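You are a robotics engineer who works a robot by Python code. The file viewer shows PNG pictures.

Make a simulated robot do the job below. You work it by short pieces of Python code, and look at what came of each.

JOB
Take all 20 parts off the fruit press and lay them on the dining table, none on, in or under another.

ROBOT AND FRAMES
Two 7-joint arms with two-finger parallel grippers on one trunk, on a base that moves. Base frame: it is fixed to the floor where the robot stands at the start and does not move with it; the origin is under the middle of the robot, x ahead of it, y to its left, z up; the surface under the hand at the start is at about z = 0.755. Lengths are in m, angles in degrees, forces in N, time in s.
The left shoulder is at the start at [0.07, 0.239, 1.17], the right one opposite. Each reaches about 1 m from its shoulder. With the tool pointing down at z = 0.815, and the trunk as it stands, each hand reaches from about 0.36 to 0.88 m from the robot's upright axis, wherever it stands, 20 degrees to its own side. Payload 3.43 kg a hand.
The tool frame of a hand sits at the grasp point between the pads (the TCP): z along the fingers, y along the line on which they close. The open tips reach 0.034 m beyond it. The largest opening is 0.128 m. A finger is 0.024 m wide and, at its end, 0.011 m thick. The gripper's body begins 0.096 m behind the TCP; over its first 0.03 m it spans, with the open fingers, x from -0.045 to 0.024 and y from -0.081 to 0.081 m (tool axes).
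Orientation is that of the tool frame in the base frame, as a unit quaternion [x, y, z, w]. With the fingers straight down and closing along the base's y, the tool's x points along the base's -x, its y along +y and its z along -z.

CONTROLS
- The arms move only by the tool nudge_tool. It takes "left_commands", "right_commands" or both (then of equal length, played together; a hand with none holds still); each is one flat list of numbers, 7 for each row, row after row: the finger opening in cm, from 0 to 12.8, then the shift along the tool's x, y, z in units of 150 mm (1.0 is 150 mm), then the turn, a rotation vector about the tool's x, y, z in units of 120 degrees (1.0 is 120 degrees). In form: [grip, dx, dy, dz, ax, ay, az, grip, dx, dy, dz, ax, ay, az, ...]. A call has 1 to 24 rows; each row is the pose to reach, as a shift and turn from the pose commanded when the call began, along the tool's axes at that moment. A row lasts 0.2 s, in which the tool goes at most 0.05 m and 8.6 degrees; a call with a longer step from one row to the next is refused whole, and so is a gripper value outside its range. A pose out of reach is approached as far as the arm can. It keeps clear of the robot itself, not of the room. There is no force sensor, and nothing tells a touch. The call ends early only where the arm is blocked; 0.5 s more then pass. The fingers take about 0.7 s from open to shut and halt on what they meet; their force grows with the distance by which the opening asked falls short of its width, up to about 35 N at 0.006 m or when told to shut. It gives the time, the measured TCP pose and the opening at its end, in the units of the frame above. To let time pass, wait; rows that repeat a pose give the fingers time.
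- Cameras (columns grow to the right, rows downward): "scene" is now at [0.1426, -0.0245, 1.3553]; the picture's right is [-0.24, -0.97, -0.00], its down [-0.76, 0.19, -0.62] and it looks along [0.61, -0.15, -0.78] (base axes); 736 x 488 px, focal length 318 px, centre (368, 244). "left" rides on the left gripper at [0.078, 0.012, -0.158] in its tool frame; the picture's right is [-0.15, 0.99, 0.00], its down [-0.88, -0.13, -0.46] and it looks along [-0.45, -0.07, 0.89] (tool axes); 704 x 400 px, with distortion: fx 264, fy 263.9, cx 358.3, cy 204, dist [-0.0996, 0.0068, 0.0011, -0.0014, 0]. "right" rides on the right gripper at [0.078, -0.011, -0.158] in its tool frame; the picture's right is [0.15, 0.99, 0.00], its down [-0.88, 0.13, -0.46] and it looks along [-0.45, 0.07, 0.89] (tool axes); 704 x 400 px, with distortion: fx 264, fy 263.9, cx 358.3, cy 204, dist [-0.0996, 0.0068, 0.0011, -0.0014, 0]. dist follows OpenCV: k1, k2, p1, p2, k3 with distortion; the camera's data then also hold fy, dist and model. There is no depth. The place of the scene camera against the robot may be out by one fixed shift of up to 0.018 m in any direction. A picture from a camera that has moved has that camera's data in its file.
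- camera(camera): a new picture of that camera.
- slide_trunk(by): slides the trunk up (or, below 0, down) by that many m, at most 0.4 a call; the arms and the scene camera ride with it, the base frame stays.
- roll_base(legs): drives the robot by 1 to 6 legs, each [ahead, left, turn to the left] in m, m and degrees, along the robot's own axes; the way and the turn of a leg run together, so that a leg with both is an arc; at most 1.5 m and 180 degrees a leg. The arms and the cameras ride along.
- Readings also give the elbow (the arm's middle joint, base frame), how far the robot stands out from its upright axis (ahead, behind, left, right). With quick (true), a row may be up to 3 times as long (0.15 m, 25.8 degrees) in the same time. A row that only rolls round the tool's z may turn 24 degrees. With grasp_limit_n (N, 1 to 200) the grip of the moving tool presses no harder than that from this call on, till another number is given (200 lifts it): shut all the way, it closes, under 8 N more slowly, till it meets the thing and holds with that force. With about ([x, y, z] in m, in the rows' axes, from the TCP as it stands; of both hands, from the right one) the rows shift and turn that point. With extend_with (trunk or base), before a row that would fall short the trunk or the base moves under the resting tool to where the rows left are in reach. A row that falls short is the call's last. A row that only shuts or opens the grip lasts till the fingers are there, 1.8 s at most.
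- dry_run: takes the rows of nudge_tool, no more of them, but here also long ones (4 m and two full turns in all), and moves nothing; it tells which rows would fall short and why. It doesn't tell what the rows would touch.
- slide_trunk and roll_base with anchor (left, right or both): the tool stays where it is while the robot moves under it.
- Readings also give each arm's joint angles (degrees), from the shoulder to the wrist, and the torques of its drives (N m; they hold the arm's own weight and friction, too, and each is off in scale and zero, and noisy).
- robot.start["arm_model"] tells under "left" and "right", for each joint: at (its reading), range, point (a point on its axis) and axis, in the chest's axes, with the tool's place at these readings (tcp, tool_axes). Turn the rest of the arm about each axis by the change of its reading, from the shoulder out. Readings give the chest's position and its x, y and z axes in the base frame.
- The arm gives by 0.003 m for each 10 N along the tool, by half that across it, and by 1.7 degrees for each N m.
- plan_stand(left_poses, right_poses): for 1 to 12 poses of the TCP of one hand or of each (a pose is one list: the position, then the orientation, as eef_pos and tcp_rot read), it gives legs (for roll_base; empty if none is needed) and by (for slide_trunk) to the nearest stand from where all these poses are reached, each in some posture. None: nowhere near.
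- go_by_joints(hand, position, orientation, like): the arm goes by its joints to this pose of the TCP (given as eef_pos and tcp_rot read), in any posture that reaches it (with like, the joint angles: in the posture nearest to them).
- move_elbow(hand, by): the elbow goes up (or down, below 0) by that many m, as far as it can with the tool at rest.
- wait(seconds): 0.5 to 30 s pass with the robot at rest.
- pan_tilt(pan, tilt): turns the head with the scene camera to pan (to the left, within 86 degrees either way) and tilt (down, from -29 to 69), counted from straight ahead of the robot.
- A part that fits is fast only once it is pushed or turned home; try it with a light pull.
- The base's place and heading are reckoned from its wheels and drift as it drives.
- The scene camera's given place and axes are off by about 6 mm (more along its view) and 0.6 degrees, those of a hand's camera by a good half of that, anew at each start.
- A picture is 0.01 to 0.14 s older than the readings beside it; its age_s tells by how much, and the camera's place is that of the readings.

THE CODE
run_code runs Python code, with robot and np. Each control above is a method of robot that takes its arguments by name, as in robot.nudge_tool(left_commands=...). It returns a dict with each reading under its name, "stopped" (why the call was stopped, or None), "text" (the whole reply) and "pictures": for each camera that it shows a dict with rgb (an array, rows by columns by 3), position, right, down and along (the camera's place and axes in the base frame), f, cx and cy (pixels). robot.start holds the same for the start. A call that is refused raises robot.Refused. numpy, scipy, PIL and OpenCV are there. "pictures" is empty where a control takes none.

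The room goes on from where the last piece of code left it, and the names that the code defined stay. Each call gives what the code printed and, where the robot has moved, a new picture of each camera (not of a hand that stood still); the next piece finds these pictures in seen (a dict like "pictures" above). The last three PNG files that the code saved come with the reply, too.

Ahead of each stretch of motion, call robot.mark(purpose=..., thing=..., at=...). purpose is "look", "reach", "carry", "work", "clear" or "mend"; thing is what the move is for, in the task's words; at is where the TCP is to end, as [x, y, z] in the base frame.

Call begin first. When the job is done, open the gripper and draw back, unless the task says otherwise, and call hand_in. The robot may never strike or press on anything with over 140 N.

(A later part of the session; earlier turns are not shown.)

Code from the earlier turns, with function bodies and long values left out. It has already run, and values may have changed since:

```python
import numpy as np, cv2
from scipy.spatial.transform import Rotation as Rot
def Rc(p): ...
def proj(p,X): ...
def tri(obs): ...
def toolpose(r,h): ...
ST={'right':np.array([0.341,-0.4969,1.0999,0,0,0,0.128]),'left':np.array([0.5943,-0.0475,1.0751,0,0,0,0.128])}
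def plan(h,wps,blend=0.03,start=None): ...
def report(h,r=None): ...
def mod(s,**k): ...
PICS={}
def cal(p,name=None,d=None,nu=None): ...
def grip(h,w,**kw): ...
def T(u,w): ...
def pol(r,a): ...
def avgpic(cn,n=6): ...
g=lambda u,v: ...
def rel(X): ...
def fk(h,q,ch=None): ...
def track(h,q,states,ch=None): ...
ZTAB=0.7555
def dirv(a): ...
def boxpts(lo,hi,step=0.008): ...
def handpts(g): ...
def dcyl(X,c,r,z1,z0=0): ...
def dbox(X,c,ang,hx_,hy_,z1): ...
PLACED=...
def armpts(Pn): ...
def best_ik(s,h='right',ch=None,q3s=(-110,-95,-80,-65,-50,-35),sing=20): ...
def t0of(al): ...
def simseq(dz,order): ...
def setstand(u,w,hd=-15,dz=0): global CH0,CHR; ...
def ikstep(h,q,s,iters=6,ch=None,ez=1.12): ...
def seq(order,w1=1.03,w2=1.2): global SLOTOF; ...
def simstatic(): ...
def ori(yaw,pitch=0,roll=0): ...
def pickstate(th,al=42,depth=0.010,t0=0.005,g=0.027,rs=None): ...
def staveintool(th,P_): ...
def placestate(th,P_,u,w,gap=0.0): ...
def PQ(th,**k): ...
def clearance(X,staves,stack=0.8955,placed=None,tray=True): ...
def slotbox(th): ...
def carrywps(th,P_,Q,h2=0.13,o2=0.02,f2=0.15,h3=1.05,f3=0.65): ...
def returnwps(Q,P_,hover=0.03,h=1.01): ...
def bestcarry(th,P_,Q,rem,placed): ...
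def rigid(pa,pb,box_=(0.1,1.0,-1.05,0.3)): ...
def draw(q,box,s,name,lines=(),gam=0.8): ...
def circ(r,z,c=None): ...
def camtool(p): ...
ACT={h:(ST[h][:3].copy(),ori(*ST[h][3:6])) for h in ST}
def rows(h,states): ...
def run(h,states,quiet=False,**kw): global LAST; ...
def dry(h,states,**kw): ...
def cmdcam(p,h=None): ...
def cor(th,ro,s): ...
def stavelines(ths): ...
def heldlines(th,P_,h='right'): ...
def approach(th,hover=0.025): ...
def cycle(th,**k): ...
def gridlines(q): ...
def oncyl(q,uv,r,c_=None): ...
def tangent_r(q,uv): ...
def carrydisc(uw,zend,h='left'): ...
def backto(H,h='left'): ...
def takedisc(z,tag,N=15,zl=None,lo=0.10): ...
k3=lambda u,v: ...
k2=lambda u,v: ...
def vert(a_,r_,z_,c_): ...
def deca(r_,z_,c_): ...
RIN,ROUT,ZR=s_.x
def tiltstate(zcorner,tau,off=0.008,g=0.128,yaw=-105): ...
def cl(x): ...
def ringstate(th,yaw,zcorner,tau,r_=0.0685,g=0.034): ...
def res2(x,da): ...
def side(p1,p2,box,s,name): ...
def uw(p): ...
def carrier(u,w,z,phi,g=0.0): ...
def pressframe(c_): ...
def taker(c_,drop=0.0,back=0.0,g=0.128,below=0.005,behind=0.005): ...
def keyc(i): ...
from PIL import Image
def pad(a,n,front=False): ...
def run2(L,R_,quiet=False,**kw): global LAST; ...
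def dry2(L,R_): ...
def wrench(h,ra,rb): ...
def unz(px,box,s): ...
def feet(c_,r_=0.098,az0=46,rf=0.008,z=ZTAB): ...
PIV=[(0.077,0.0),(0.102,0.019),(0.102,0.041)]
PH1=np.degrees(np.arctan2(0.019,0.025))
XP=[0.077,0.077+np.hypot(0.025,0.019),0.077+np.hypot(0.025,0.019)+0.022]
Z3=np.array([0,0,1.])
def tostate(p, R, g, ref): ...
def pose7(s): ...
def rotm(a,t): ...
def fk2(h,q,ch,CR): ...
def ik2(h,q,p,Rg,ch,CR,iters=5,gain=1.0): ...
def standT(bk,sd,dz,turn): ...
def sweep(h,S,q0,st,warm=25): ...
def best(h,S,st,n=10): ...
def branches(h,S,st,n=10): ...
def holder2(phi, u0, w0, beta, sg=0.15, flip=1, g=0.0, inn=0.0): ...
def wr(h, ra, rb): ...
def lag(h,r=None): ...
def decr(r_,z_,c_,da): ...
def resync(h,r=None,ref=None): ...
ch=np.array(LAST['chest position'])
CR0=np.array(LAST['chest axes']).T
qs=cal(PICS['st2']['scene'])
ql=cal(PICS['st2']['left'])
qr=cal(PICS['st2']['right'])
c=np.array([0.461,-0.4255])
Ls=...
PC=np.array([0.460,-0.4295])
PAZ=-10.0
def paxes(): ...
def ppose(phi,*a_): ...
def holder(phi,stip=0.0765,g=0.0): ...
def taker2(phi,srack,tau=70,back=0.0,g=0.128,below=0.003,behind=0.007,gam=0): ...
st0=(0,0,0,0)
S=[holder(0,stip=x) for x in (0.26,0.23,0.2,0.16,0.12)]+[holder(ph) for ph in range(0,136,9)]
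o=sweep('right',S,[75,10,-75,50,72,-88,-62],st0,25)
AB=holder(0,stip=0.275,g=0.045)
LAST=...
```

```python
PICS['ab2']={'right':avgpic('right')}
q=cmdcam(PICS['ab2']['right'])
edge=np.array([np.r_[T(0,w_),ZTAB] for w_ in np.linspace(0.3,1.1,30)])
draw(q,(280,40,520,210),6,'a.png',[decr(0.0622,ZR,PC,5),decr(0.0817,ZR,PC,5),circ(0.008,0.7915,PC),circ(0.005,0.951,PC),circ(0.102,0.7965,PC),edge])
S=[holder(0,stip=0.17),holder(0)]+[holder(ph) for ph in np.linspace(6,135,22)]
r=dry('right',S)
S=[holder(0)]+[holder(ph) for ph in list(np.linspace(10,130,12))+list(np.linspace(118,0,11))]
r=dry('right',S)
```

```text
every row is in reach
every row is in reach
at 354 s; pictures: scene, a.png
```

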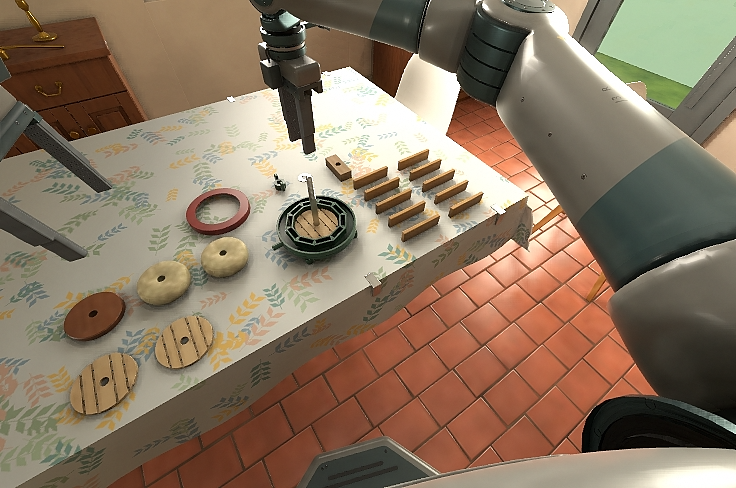

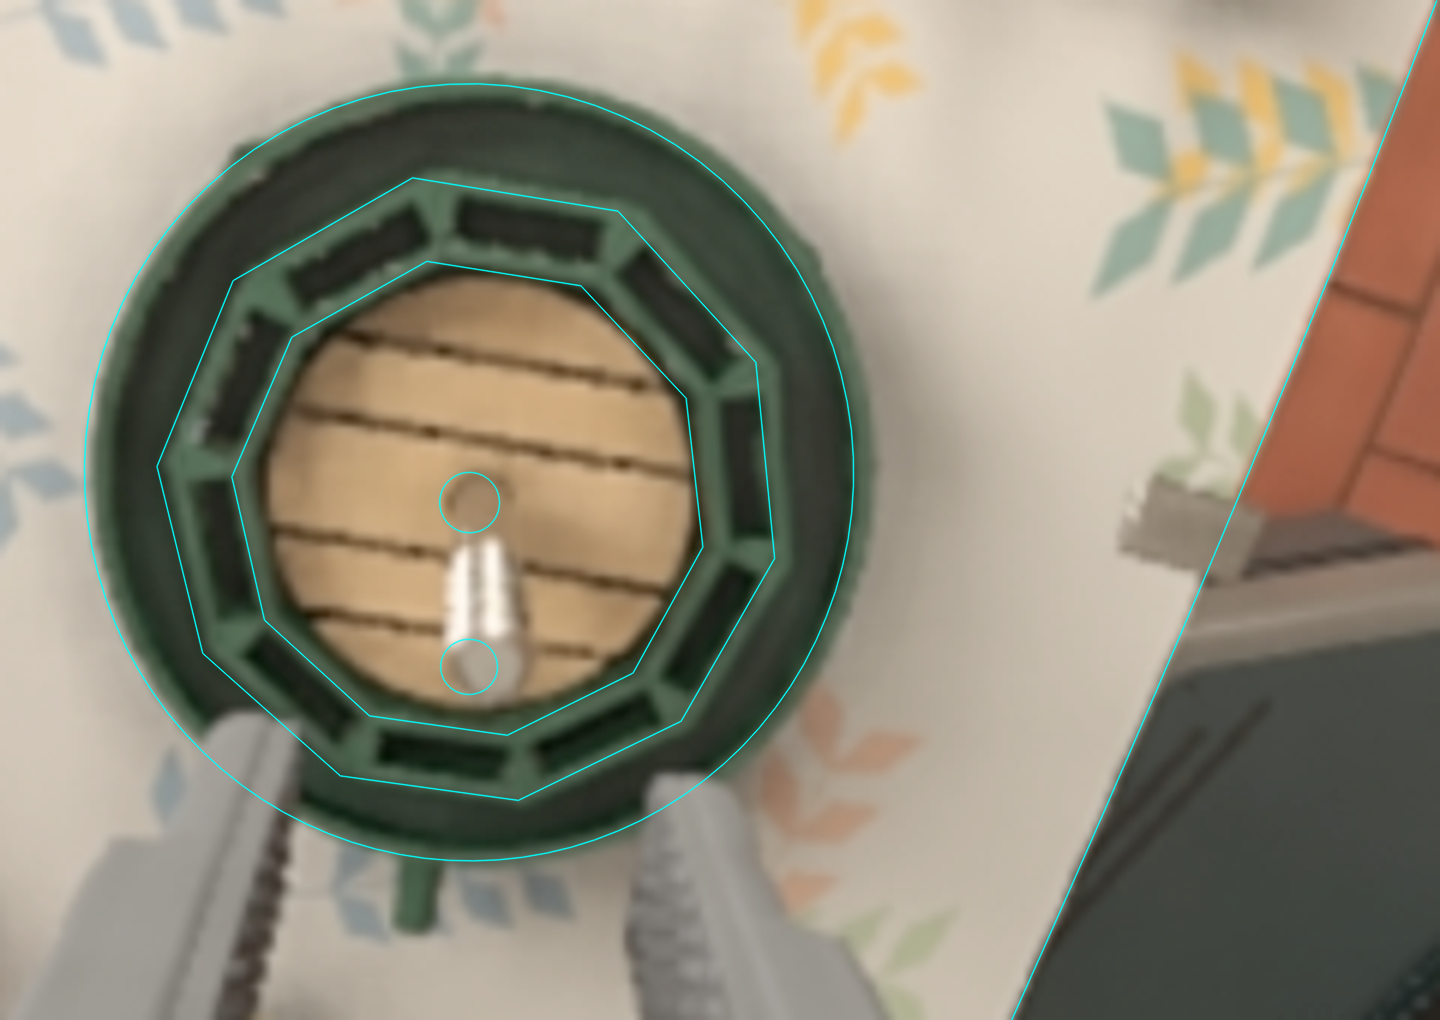

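```python
Up,Vp=paxes(); PC=PC-0.0033*Up[:2]-0.0005*Vp[:2]; print(PC,uw(PC))
SR_=0.0685
WL=taker2(90,SR_,back=0.14); print(WL,uw(WL)); print(taker2(90,SR_),uw(taker2(90,SR_))); print(taker2(0,SR_),uw(taker2(0,SR_)))
s=ST['left']; m=s+0.6*(WL-s); m[2]=1.0
plw=plan('left',[(m,0.045),(mod(WL,dz=0.04),0.04),(WL,0.025)]); print(len(plw))
for x in plw[::2]: print(np.round(x,3),np.round(uw(x),3),clearance(ori(*x[3:6]).apply(handpts(x[6]))+x[:3],[],stack=None))
L=list(plw[np.round(np.linspace(1,len(plw)-1,8)).astype(int)])+[taker2(90,SR_,back=0.07),taker2(90,SR_)]+[taker2(ph,SR_) for ph in range(80,-1,-10)]
R_=[holder(0)]+[holder(ph) for ph in (20,40,60,80,100,120,125,105,90)]+[holder(ph) for ph in range(80,-1,-10)]
print(len(L),len(R_))
r=dry('left',L); r=dry2(L,R_)
```

```text
[ 0.4567 -0.4294] [0.2185 0.7348]
[  0.2609  -0.2401   0.8575 -80.     -90.     -90.       0.128 ] [-0.0206  0.6044]
[  0.2852  -0.378    0.8575 -80.     -90.     -90.       0.128 ] [0.0395 0.7309]
[   0.4603   -0.4089    0.8439 -100.      -70.     -180.        0.128 ] [0.2165 0.714 ]
16
[   0.497   -0.062    1.098 -122.89   -14.231 -176.458    0.128] [0.159 0.37 ] (269, 'pl16')
[   0.458   -0.091    1.07  -115.798  -26.76  -162.161    0.128] [0.129 0.409] (252, 'pl18')
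[   0.417   -0.122    1.042 -108.457  -39.728 -147.365    0.128] [0.099 0.449] (222, 'pl17')
[   0.377   -0.152    1.013 -101.117  -52.695 -132.568    0.128] [0.068 0.489] (186, 'table')
[   0.34    -0.18     0.981  -94.416  -64.532 -119.061    0.128] [0.04  0.526] (146, 'table')
[   0.306   -0.206    0.945  -88.275  -75.382 -106.681    0.128] [0.014 0.559] (108, 'table')
[  0.273  -0.231   0.91  -82.135 -86.229 -94.303   0.128] [-0.012  0.593] (71, 'table')
[  0.261  -0.24    0.867 -80.    -90.    -90.      0.128] [-0.021  0.604] (28, 'table')
19 19
every row is in reach
every row is in reach
at 354 s; pictures: scene
```

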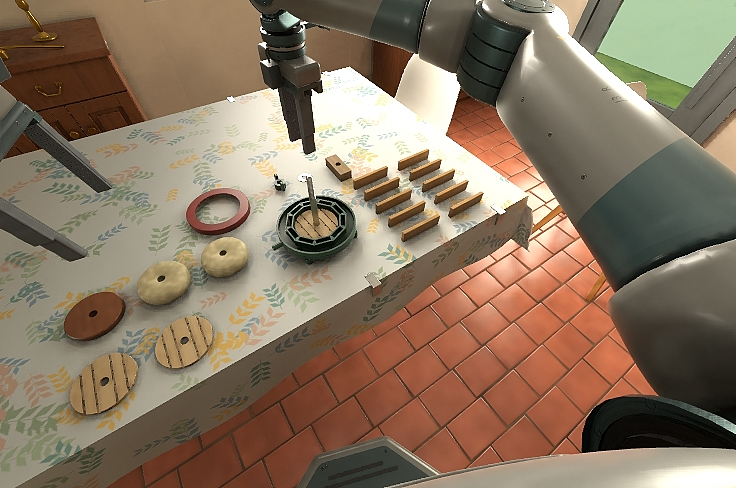

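```python
G2=holder(0,g=0.032)
pr=plan('right',[(mod(G2,dz=0.135,g=0.042),0.03),(mod(G2,dz=0.008),0.025),(G2,0.01)])
n=max(len(pr),len(plw)); L=pad(plw,n); R_=pad(pr,n)
r=dry2(L,R_); assert 'every row' in r['text']
robot.mark(purpose='reach',thing='spindle of the fruit press, to tip out the bottom rack',at=G2[:3].tolist())
run2(L,R_); R0=LAST
PICS['pre']={'right':avgpic('right'),'left':avgpic('left')}
q=cmdcam(PICS['pre']['right'])
draw(q,(230,25,490,240),5,'a.png',[decr(0.0622,ZR,PC,5),decr(0.0817,ZR,PC,5),circ(0.008,0.7915,PC),circ(0.102,0.7965,PC)])
print(LAST['left_elbow'],LAST['right_elbow'])
```

```text
every row is in reach
left t 358.6 cmd [  0.2609  -0.2401   0.8575 -80.     -90.     -90.       0.128 ] err mm [-0.3  0.3 -1.9] deg [ 0.15  0.09 -0.35] w 0.1277 
   q [-8.8, 27.4, -36.7, 121.0, -156.4, 6.6, -98.4] tq [5.19, 6.42, 3.18, 11.71, -0.06, -1.27, -0.01] stop None
right t 358.6 cmd [   0.4567   -0.4294    0.866  -370.        0.      -90.        0.032 ] err mm [-0.3 -1.5  0.1] deg [-0.16  0.01  0.18] w 0.0322 
   q [79.2, 7.9, -91.6, 60.1, 81.8, -81.3, -62.5] tq [29.98, -0.86, 8.85, 1.36, 0.1, 0.23, -0.04] stop None
[0.1398, 0.3242, 0.8527] [0.1119, -0.498, 1.1614]
at 359 s; pictures: scene, right, left, a.png
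```

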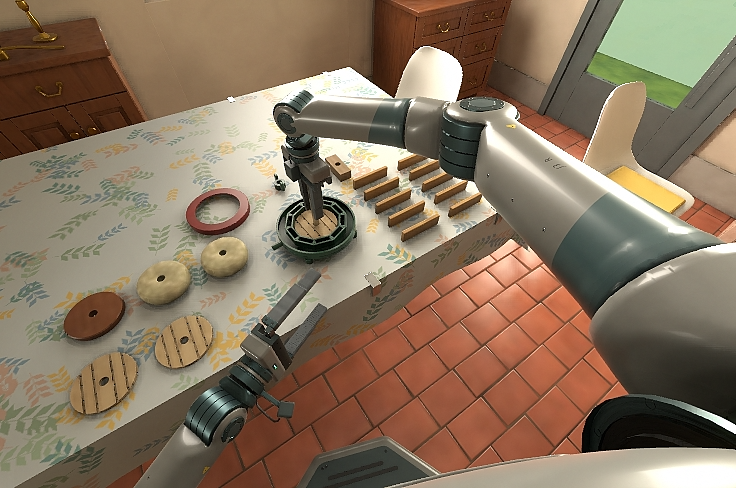

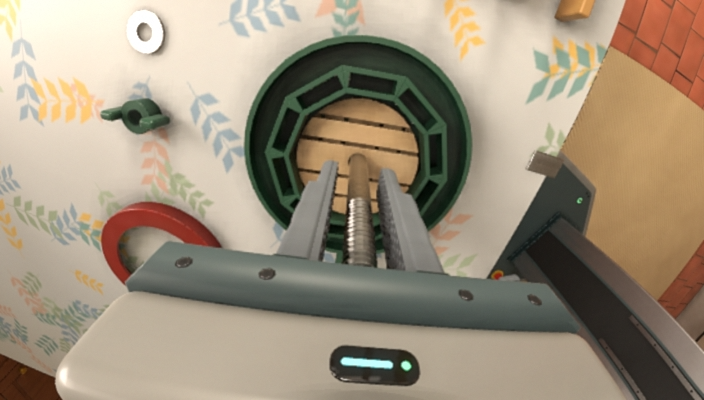

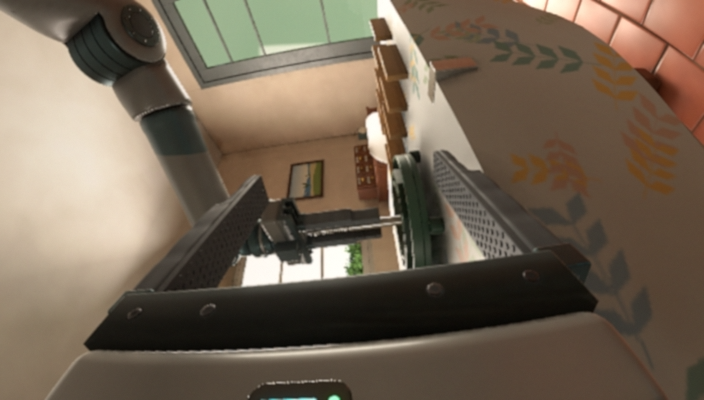

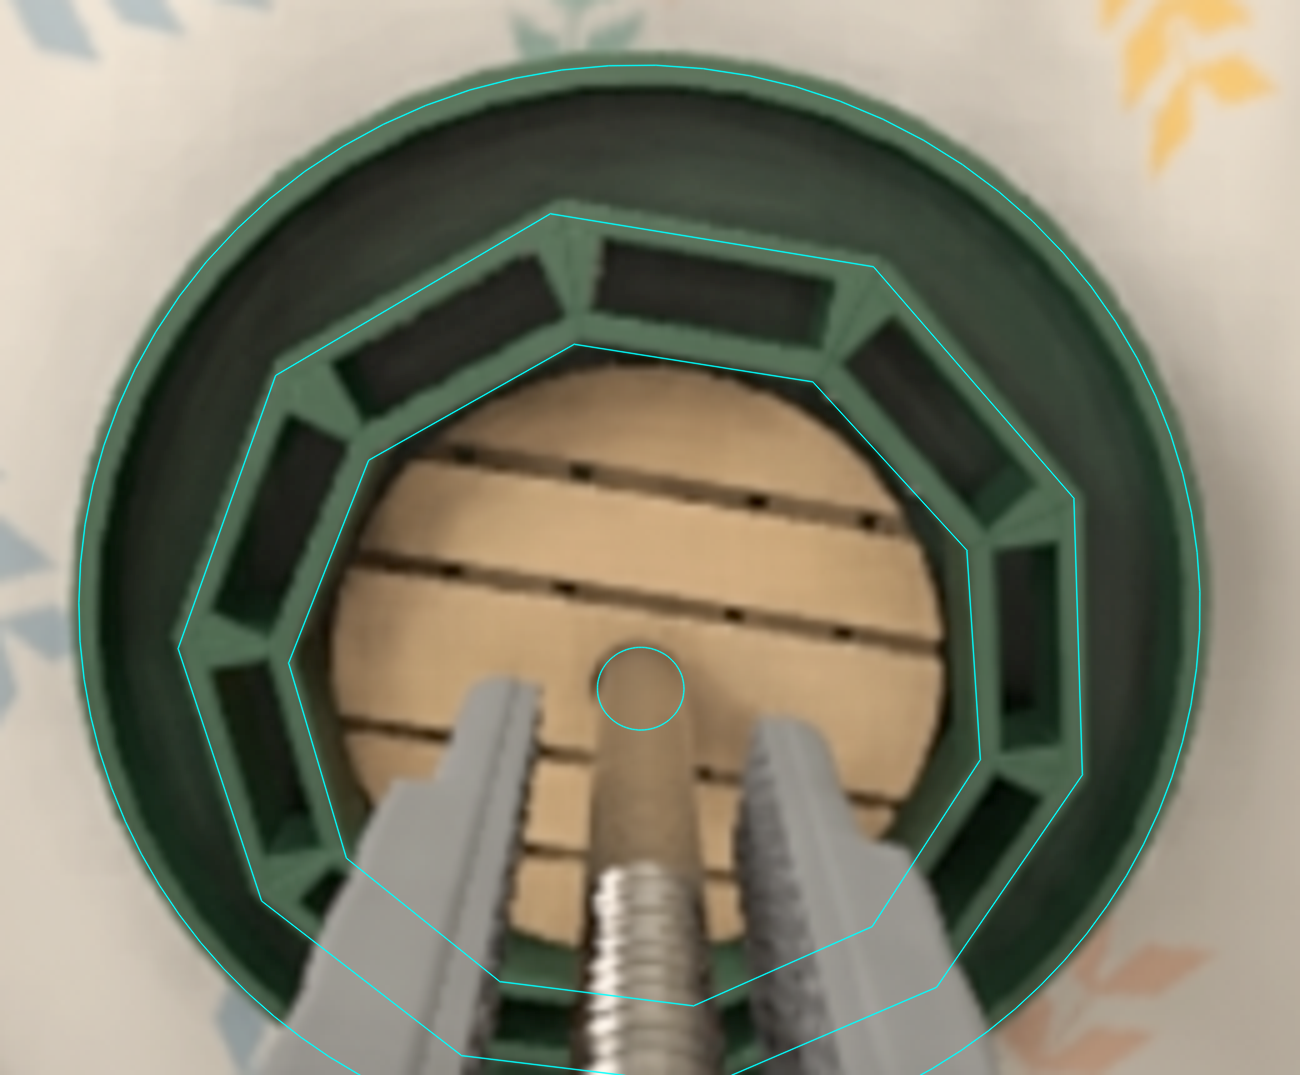

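```python
ql=cmdcam(PICS['pre']['left'])
fe=[circ(0.008,ZTAB,PC+0.098*dirv(PAZ+45+90*k)[:2]) for k in range(4)]
draw(ql,(340,140,470,275),9,'a.png',[circ(0.102,0.7965,PC),circ(0.102,0.7745,PC),decr(0.0817,ZR,PC,5)]+fe,gam=0.55)
print(tri([(cal(PICS['g3']['right'],'right'),(136,221)),(cal(PICS['st2']['left']),(556,206))]))
```

```text
(array([0.0004, 0.8303, 0.0494]), [array([-0.7, -1.2]), array([ 1. , -1.1])])
at 359 s; pictures: a.png
```

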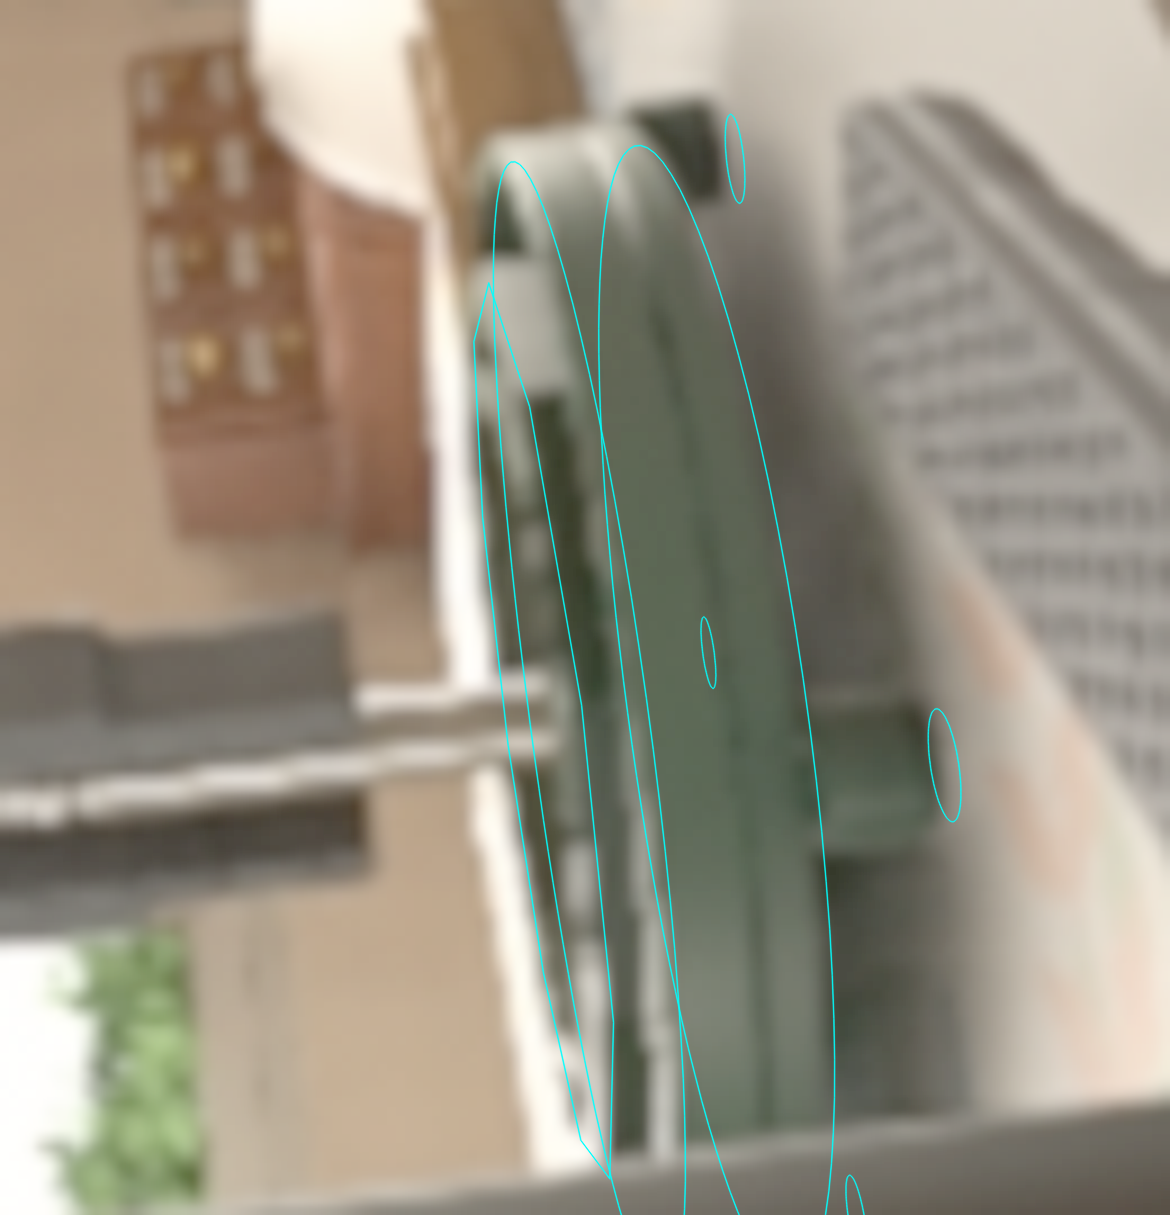

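```python
bx=(340,140,470,275)
def zoom(q,X,box,s): return (proj(q,X)-box[:2]+0.5)*s-0.5
Up,Vp=paxes()
for z in (0.830,0.832,0.834,0.836,0.838,0.84):
    print(z,np.round(zoom(ql,[np.r_[PC-0.027*Up[:2]-0.012*Vp[:2],z],np.r_[PC-0.016*Up[:2]+0.012*Vp[:2],z],np.r_[PC+0.016*Up[:2]+0.012*Vp[:2],z]],bx,9)).tolist())
for z in (0.7555,0.757,0.7585,0.76):
    c1=PC+0.098*dirv(PAZ+135)[:2]; print('foot',z,np.round(zoom(ql,circ(0.008,z,c1),bx,9).max(0)),np.round(zoom(ql,circ(0.008,z,PC+0.098*dirv(PAZ-135)[:2]),bx,9).max(0)))
q=cmdcam(PICS['pre']['right'])
# tray rim fit in the right picture: radius at several heights
im=PICS['pre']['right']['rgb'].astype(float)
from scipy.ndimage import map_coordinates
for zr in (0.7965,0.799,0.801):
    P_=[]
    for az in range(-190,-9,6):
        rs=np.linspace(0.094,0.112,73); X=np.c_[PC+rs[:,None]*dirv(az)[:2],np.full(73,zr)]; uv=proj(q,X)
        g_=map_coordinates(im[:,:,0],[uv[:,1],uv[:,0]],order=1); k=np.argmax(np.gradient(g_)[8:])+8
        P_.append(X[k,:2])
    P_=np.array(P_); A_=np.c_[2*P_,np.ones(len(P_))]; x=np.linalg.lstsq(A_,(P_**2).sum(1),rcond=None)[0]; print(zr,x[:2],np.sqrt(x[2]+x[:2]@x[:2]))
q=cmdcam(PICS['pre']['right'])
```

```text
0.83 [[376.0, 600.0], [395.0, 744.0], [405.0, 851.0]]
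0.832 [[365.0, 602.0], [384.0, 746.0], [395.0, 852.0]]
0.834 [[353.0, 603.0], [372.0, 747.0], [384.0, 853.0]]
0.836 [[342.0, 605.0], [361.0, 748.0], [373.0, 855.0]]
0.838 [[331.0, 606.0], [350.0, 750.0], [362.0, 856.0]]
0.84 [[320.0, 607.0], [338.0, 751.0], [351.0, 857.0]]
foot 0.7555 [960. 821.] [744. 203.]
foot 0.757 [950. 823.] [736. 204.]
foot 0.7585 [939. 824.] [728. 205.]
foot 0.76 [928. 825.] [719. 206.]
0.7965 [ 0.4564 -0.4292] 0.10372222127650417
0.799 [ 0.4563 -0.4299] 0.1026310933575814
0.801 [ 0.4563 -0.4306] 0.1018068907547116
at 359 s; pictures: none, as the robot has not moved
```

```python
PIV=[(0.077,0.0),(0.103,0.019),(0.103,0.0415)]
PH1=np.degrees(np.arctan2(0.019,0.026)); XP=[0.077,0.077+np.hypot(0.026,0.019),0.077+np.hypot(0.026,0.019)+0.0225]
def wr(h,ra,rb):
    J,dt=wrench(h,ra,rb); return dt
def tiltrows(a,b,step=3.0):
    n=int(np.ceil(abs(b-a)/step))+2; t=np.linspace(0,1,n+1)[1:]
    v=np.minimum(1,np.minimum(np.arange(1,n+1),np.arange(n,0,-1))/2.5); t=np.cumsum(v)/v.sum()
    return a+(b-a)*t
LOG=[]
def logit(phi):
    t,R=toolpose(LAST,'right'); O,er,es=ppose(phi); Up,Vp=paxes(); B=np.array([er,Vp,es])
    e=B@(t-ST['right'][:3])*1000; a=B@(Rot.from_matrix(R)*ori(*ST['right'][3:6]).inv()).as_rotvec(degrees=True)
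    LOG.append((phi,e,a,LAST)); print('phi',phi,'lag (radial,v,axial) mm',np.round(e,1),'deg',np.round(a,2),'w',LAST['right_width'])
robot.mark(purpose='work',thing='fruit press, tilted to slide the bottom rack out',at=holder(18)[:3].tolist())
grip('right',0.0,grasp_limit_n=200); R1=LAST; logit(0)
PICS['t0']={'right':avgpic('right',3)}
run('right',[holder(p) for p in tiltrows(0,18,2.5)]); logit(18)
PICS['t18']={k:avgpic(k,3) for k in('right','left')}
side(PICS['t0']['right'],PICS['t18']['right'],(210,20,490,270),3,'a.png')
```

```text
right t 359.3 cmd [   0.4567   -0.4294    0.866  -370.        0.      -90.        0.    ] err mm [-0.7 -1.4  0. ] deg [-0.32  0.03  0.43] w 0.016 
   q [79.2, 8.0, -91.6, 60.4, 81.8, -81.3, -62.6] tq [30.27, -2.76, 7.9, 0.55, -0.27, -0.63, -0.05] stop None
phi 0 lag (radial,v,axial) mm [ 0.4 -1.5  0. ] deg [ 0.32 -0.03  0.43] w 0.016
right t 361.6 cmd [   0.4193   -0.4228    0.8844 -370.      -18.      -90.        0.    ] err mm [ 2.2 -1.9 -0.9] deg [ 1.14  3.14 -0.14] w 0.0159 
   q [79.8, 20.8, -93.1, 87.7, 69.9, -71.0, -44.9] tq [27.08, -2.14, 10.24, 4.75, 0.45, 0.79, -0.3] stop None
phi 18 lag (radial,v,axial) mm [-2.1 -1.5 -1.6] deg [-0.51  3.29 -0.31] w 0.0159
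at 362 s; pictures: scene, right, a.png
```

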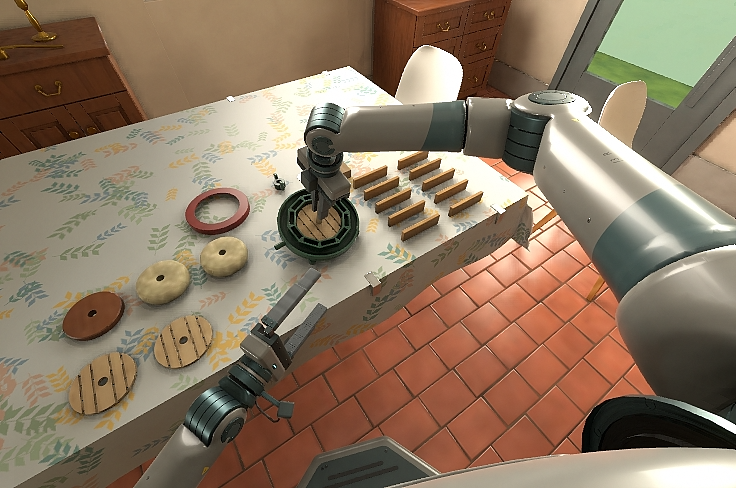

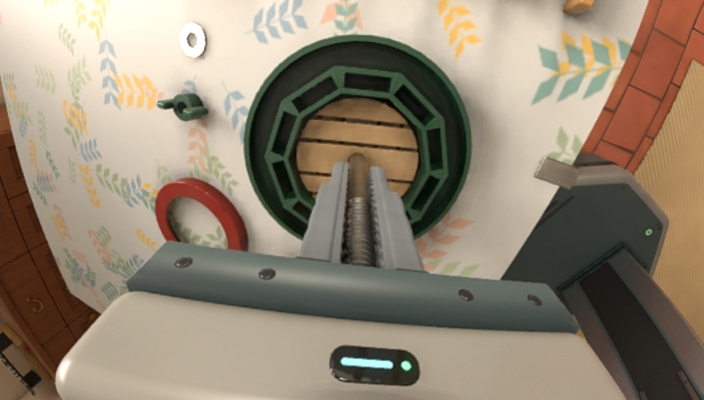

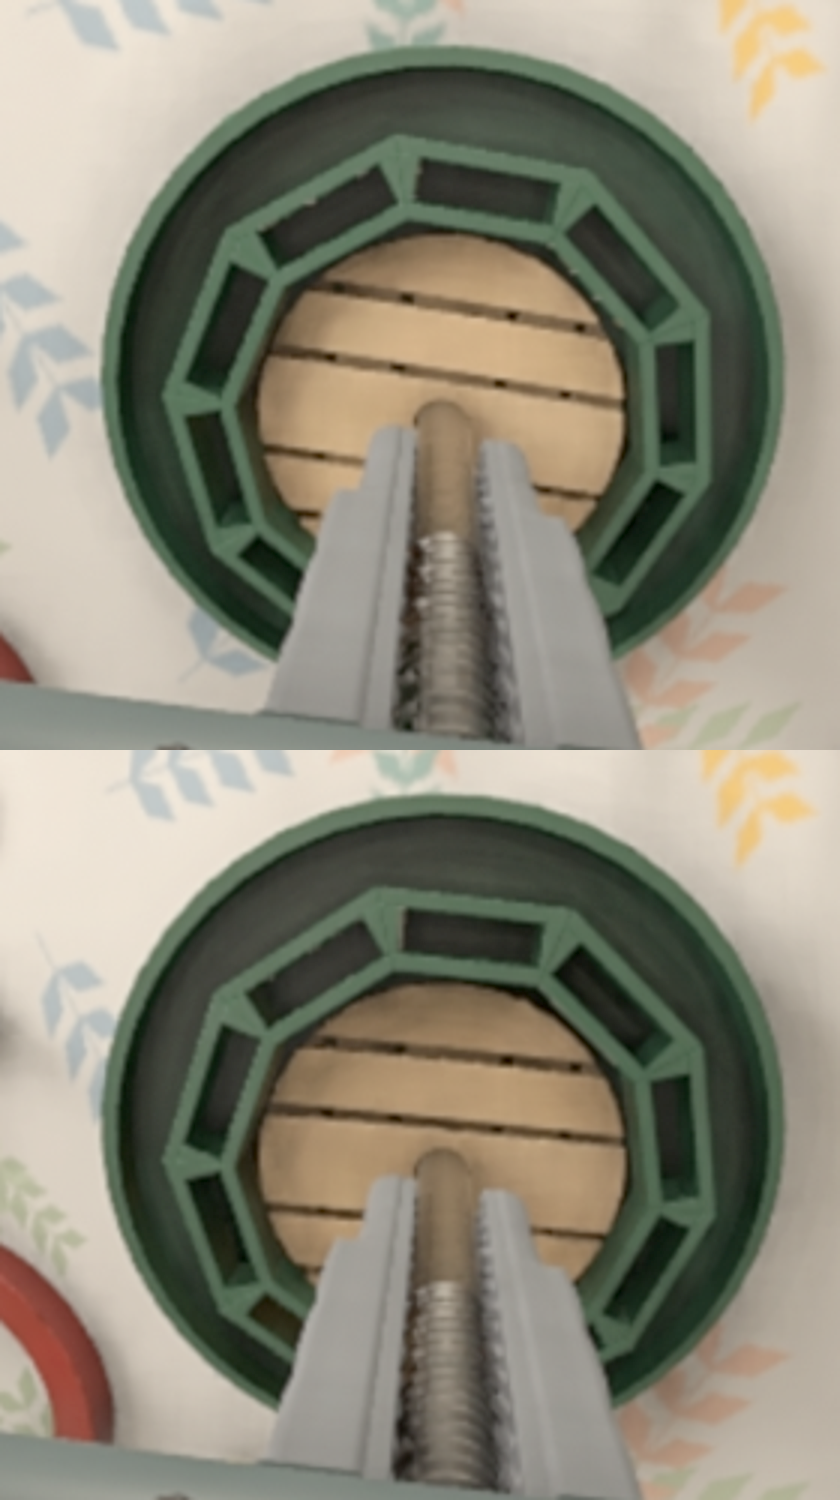

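```python
robot.mark(purpose='work',thing='fruit press, tilted to slide the bottom rack out',at=holder(60)[:3].tolist())
run('right',[holder(p) for p in tiltrows(18,60,3.0)]); logit(60)
PICS['t60']={k:avgpic(k,3) for k in('right','left')}
side(PICS['t18']['right'],PICS['t60']['right'],(210,20,490,270),3,'a.png')
Image.fromarray(PICS['t60']['left']['rgb']).resize((1408,800),Image.LANCZOS).save('b.png')
```

```text
right t 365.4 cmd [   0.3218   -0.4056    0.8905 -370.      -60.      -90.        0.    ] err mm [-0.5  2.4  2.9] deg [-0.23  2.96 -0.03] w 0.0159 
   q [59.5, 40.4, -92.6, 125.3, 1.7, -63.9, -12.5] tq [15.24, 3.05, 7.13, 3.39, -0.61, 0.45, 0.19] stop None
phi 60 lag (radial,v,axial) mm [-2.1  2.3  2.3] deg [0.39 2.88 0.63] w 0.0159
at 365 s; pictures: scene, right, a.png, b.png
```

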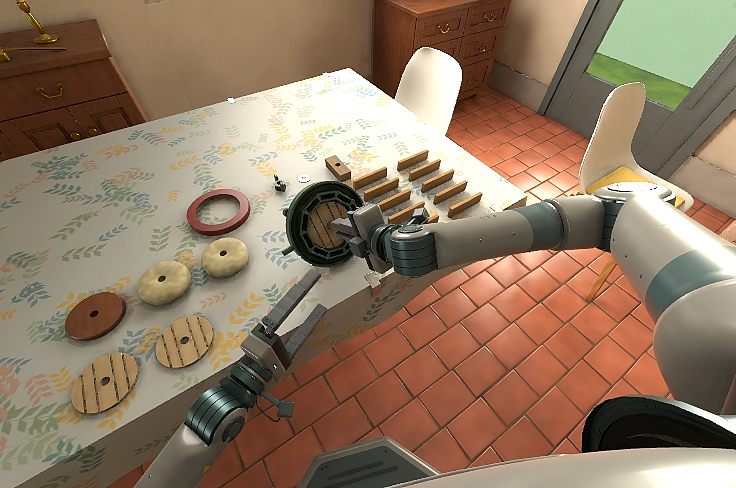

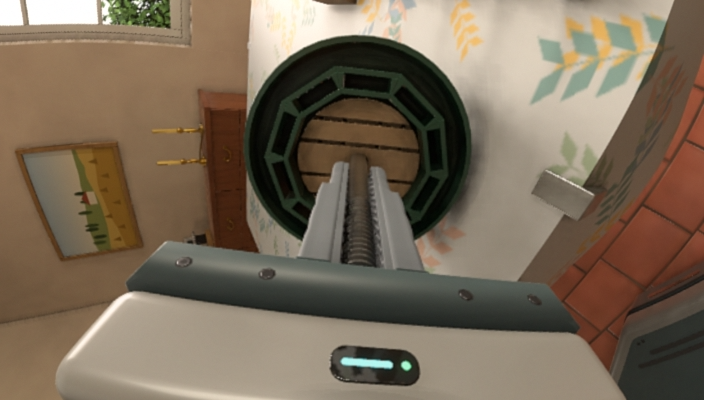

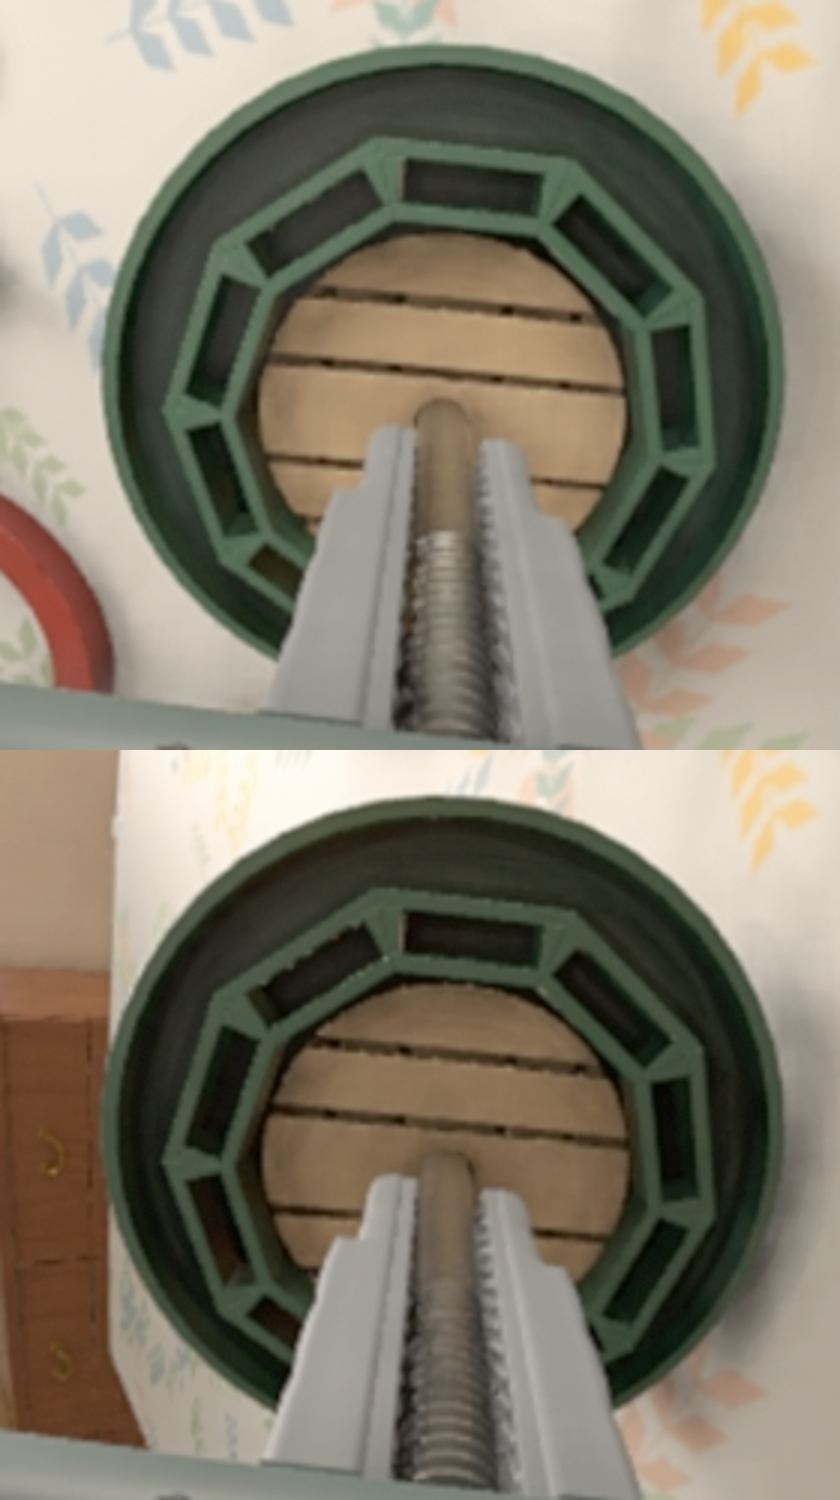

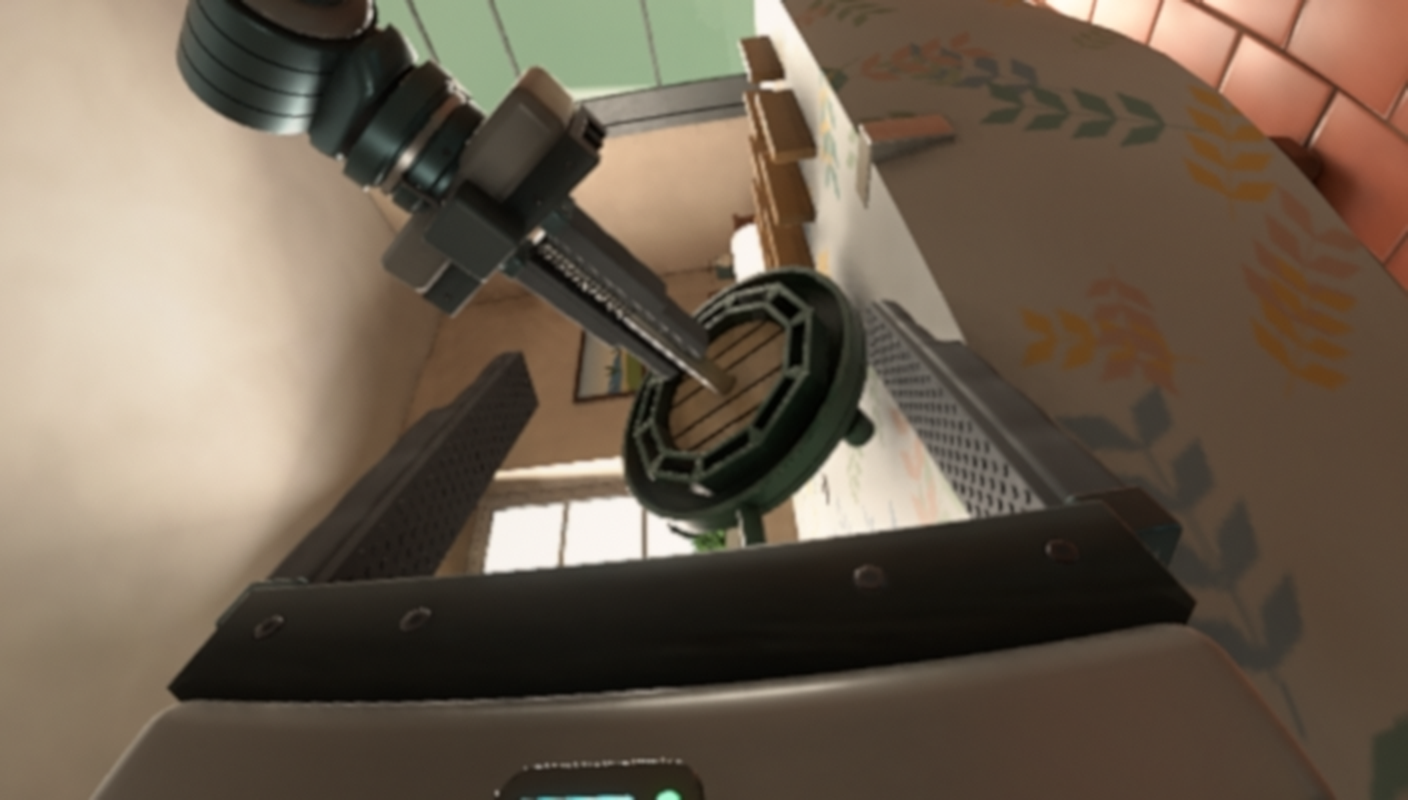

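```python
robot.mark(purpose='work',thing='fruit press, tilted to slide the bottom rack out',at=holder(108)[:3].tolist())
run('right',[holder(p) for p in tiltrows(60,108,3.0)]); logit(108)
PICS['t108']={k:avgpic(k,3) for k in('right','left')}
side(PICS['t60']['right'],PICS['t108']['right'],(210,20,490,270),3,'a.png')
Image.fromarray((255*(PICS['t108']['left']['rgb']/255.)**0.7).astype(np.uint8)).resize((1408,800),Image.LANCZOS).save('b.png')
```

```text
right t 369.5 cmd [   0.231    -0.3896    0.8321 -370.     -108.      -90.        0.    ] err mm [-5.4  3.  -0.2] deg [-0.25  0.    0.55] w 0.0157 
   q [26.7, 40.4, -90.4, 101.6, -97.2, -66.3, 40.2] tq [15.24, 7.44, 10.06, 4.44, 1.29, -0.37, -0.04] stop None
phi 108 lag (radial,v,axial) mm [-1.6  2.   5.6] deg [-0.6  -0.04  0.06] w 0.0157
at 370 s; pictures: scene, right, a.png, b.png
```

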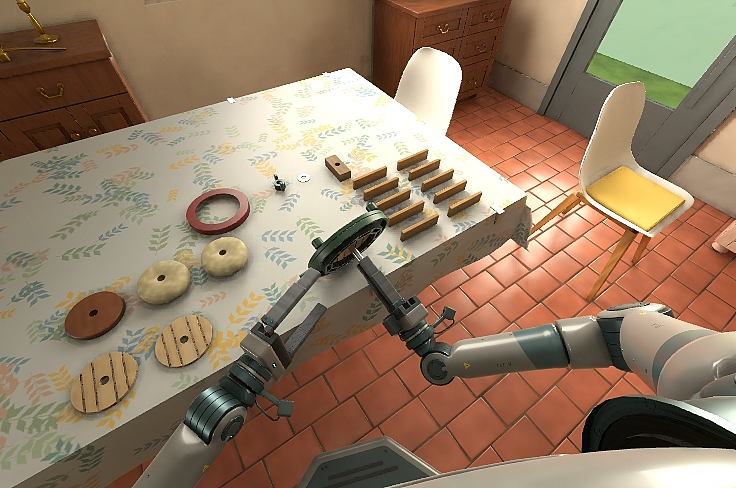

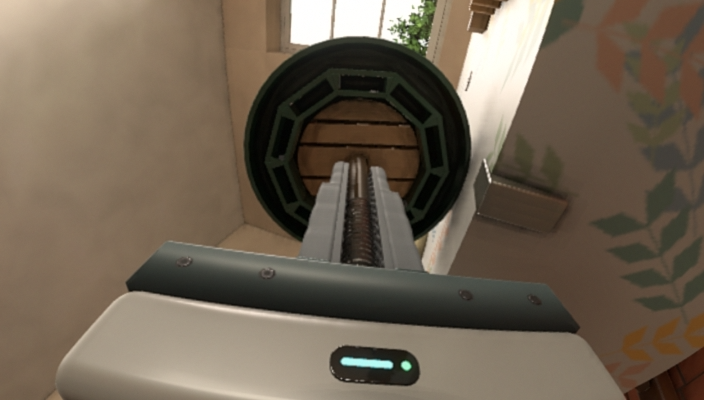

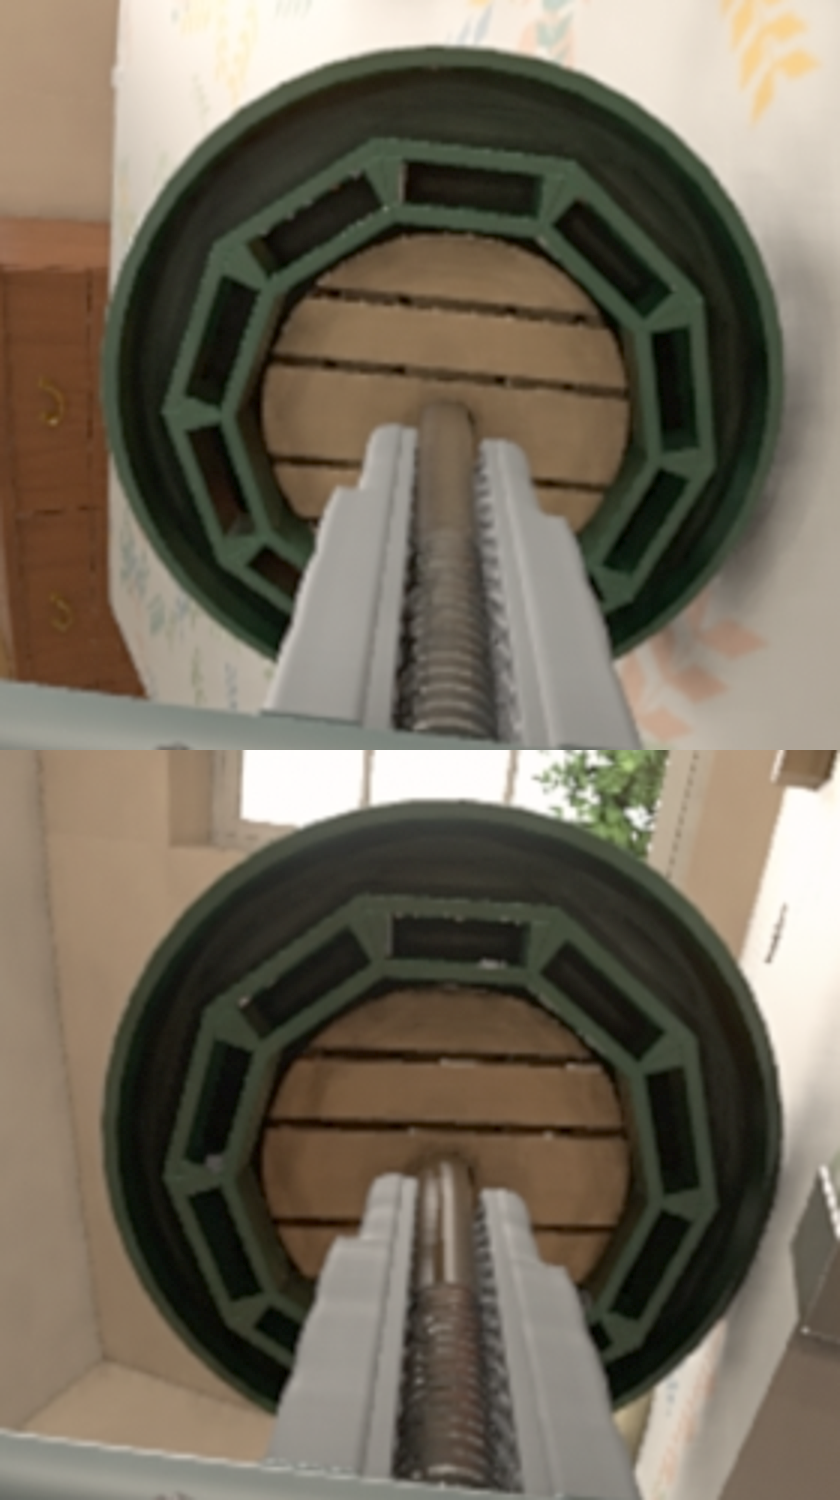

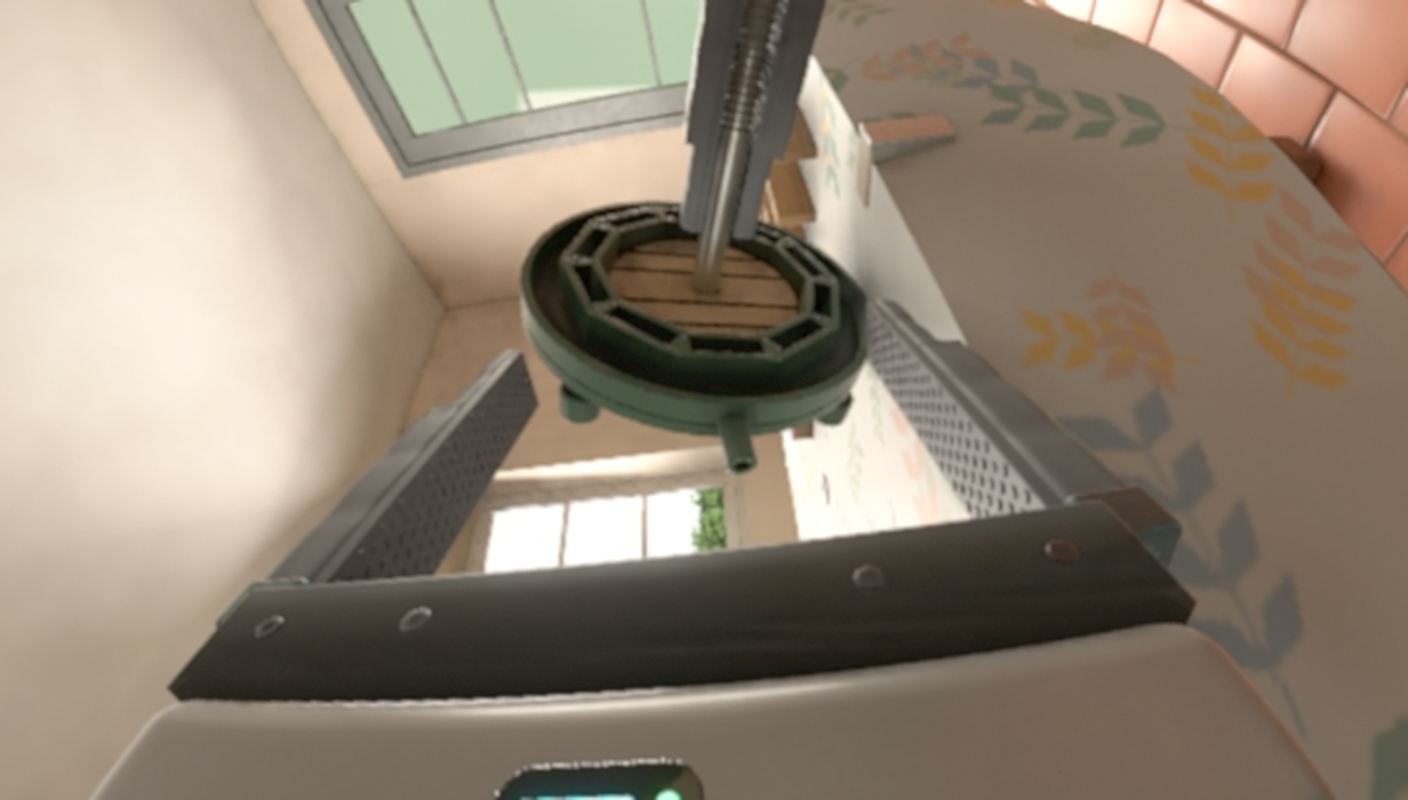

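```python
robot.mark(purpose='work',thing='fruit press, tilted to slide the bottom rack out',at=holder(120)[:3].tolist())
run('right',[holder(p) for p in tiltrows(108,120,2.5)]); logit(120)
PICS['t120']={k:avgpic(k,3) for k in('right','left')}
side(PICS['t108']['right'],PICS['t120']['right'],(210,20,490,270),3,'a.png')
draw(cmdcam(PICS['t120']['left']),(230,0,500,250),5,'b.png',[],gam=0.6)
```

```text
right t 371.5 cmd [   0.2174   -0.3872    0.8102 -370.     -120.      -90.        0.    ] err mm [-6.5  3.1 -1.8] deg [-0.43 -0.94  0.64] w 0.0157 
   q [24.9, 34.3, -91.4, 86.0, -110.8, -79.9, 52.3] tq [17.8, 4.8, 9.75, 5.51, 0.89, -0.59, -0.1] stop None
phi 120 lag (radial,v,axial) mm [-1.9  2.   6.9] deg [-0.68 -1.   -0.1 ] w 0.0157
at 372 s; pictures: scene, right, a.png, b.png
```

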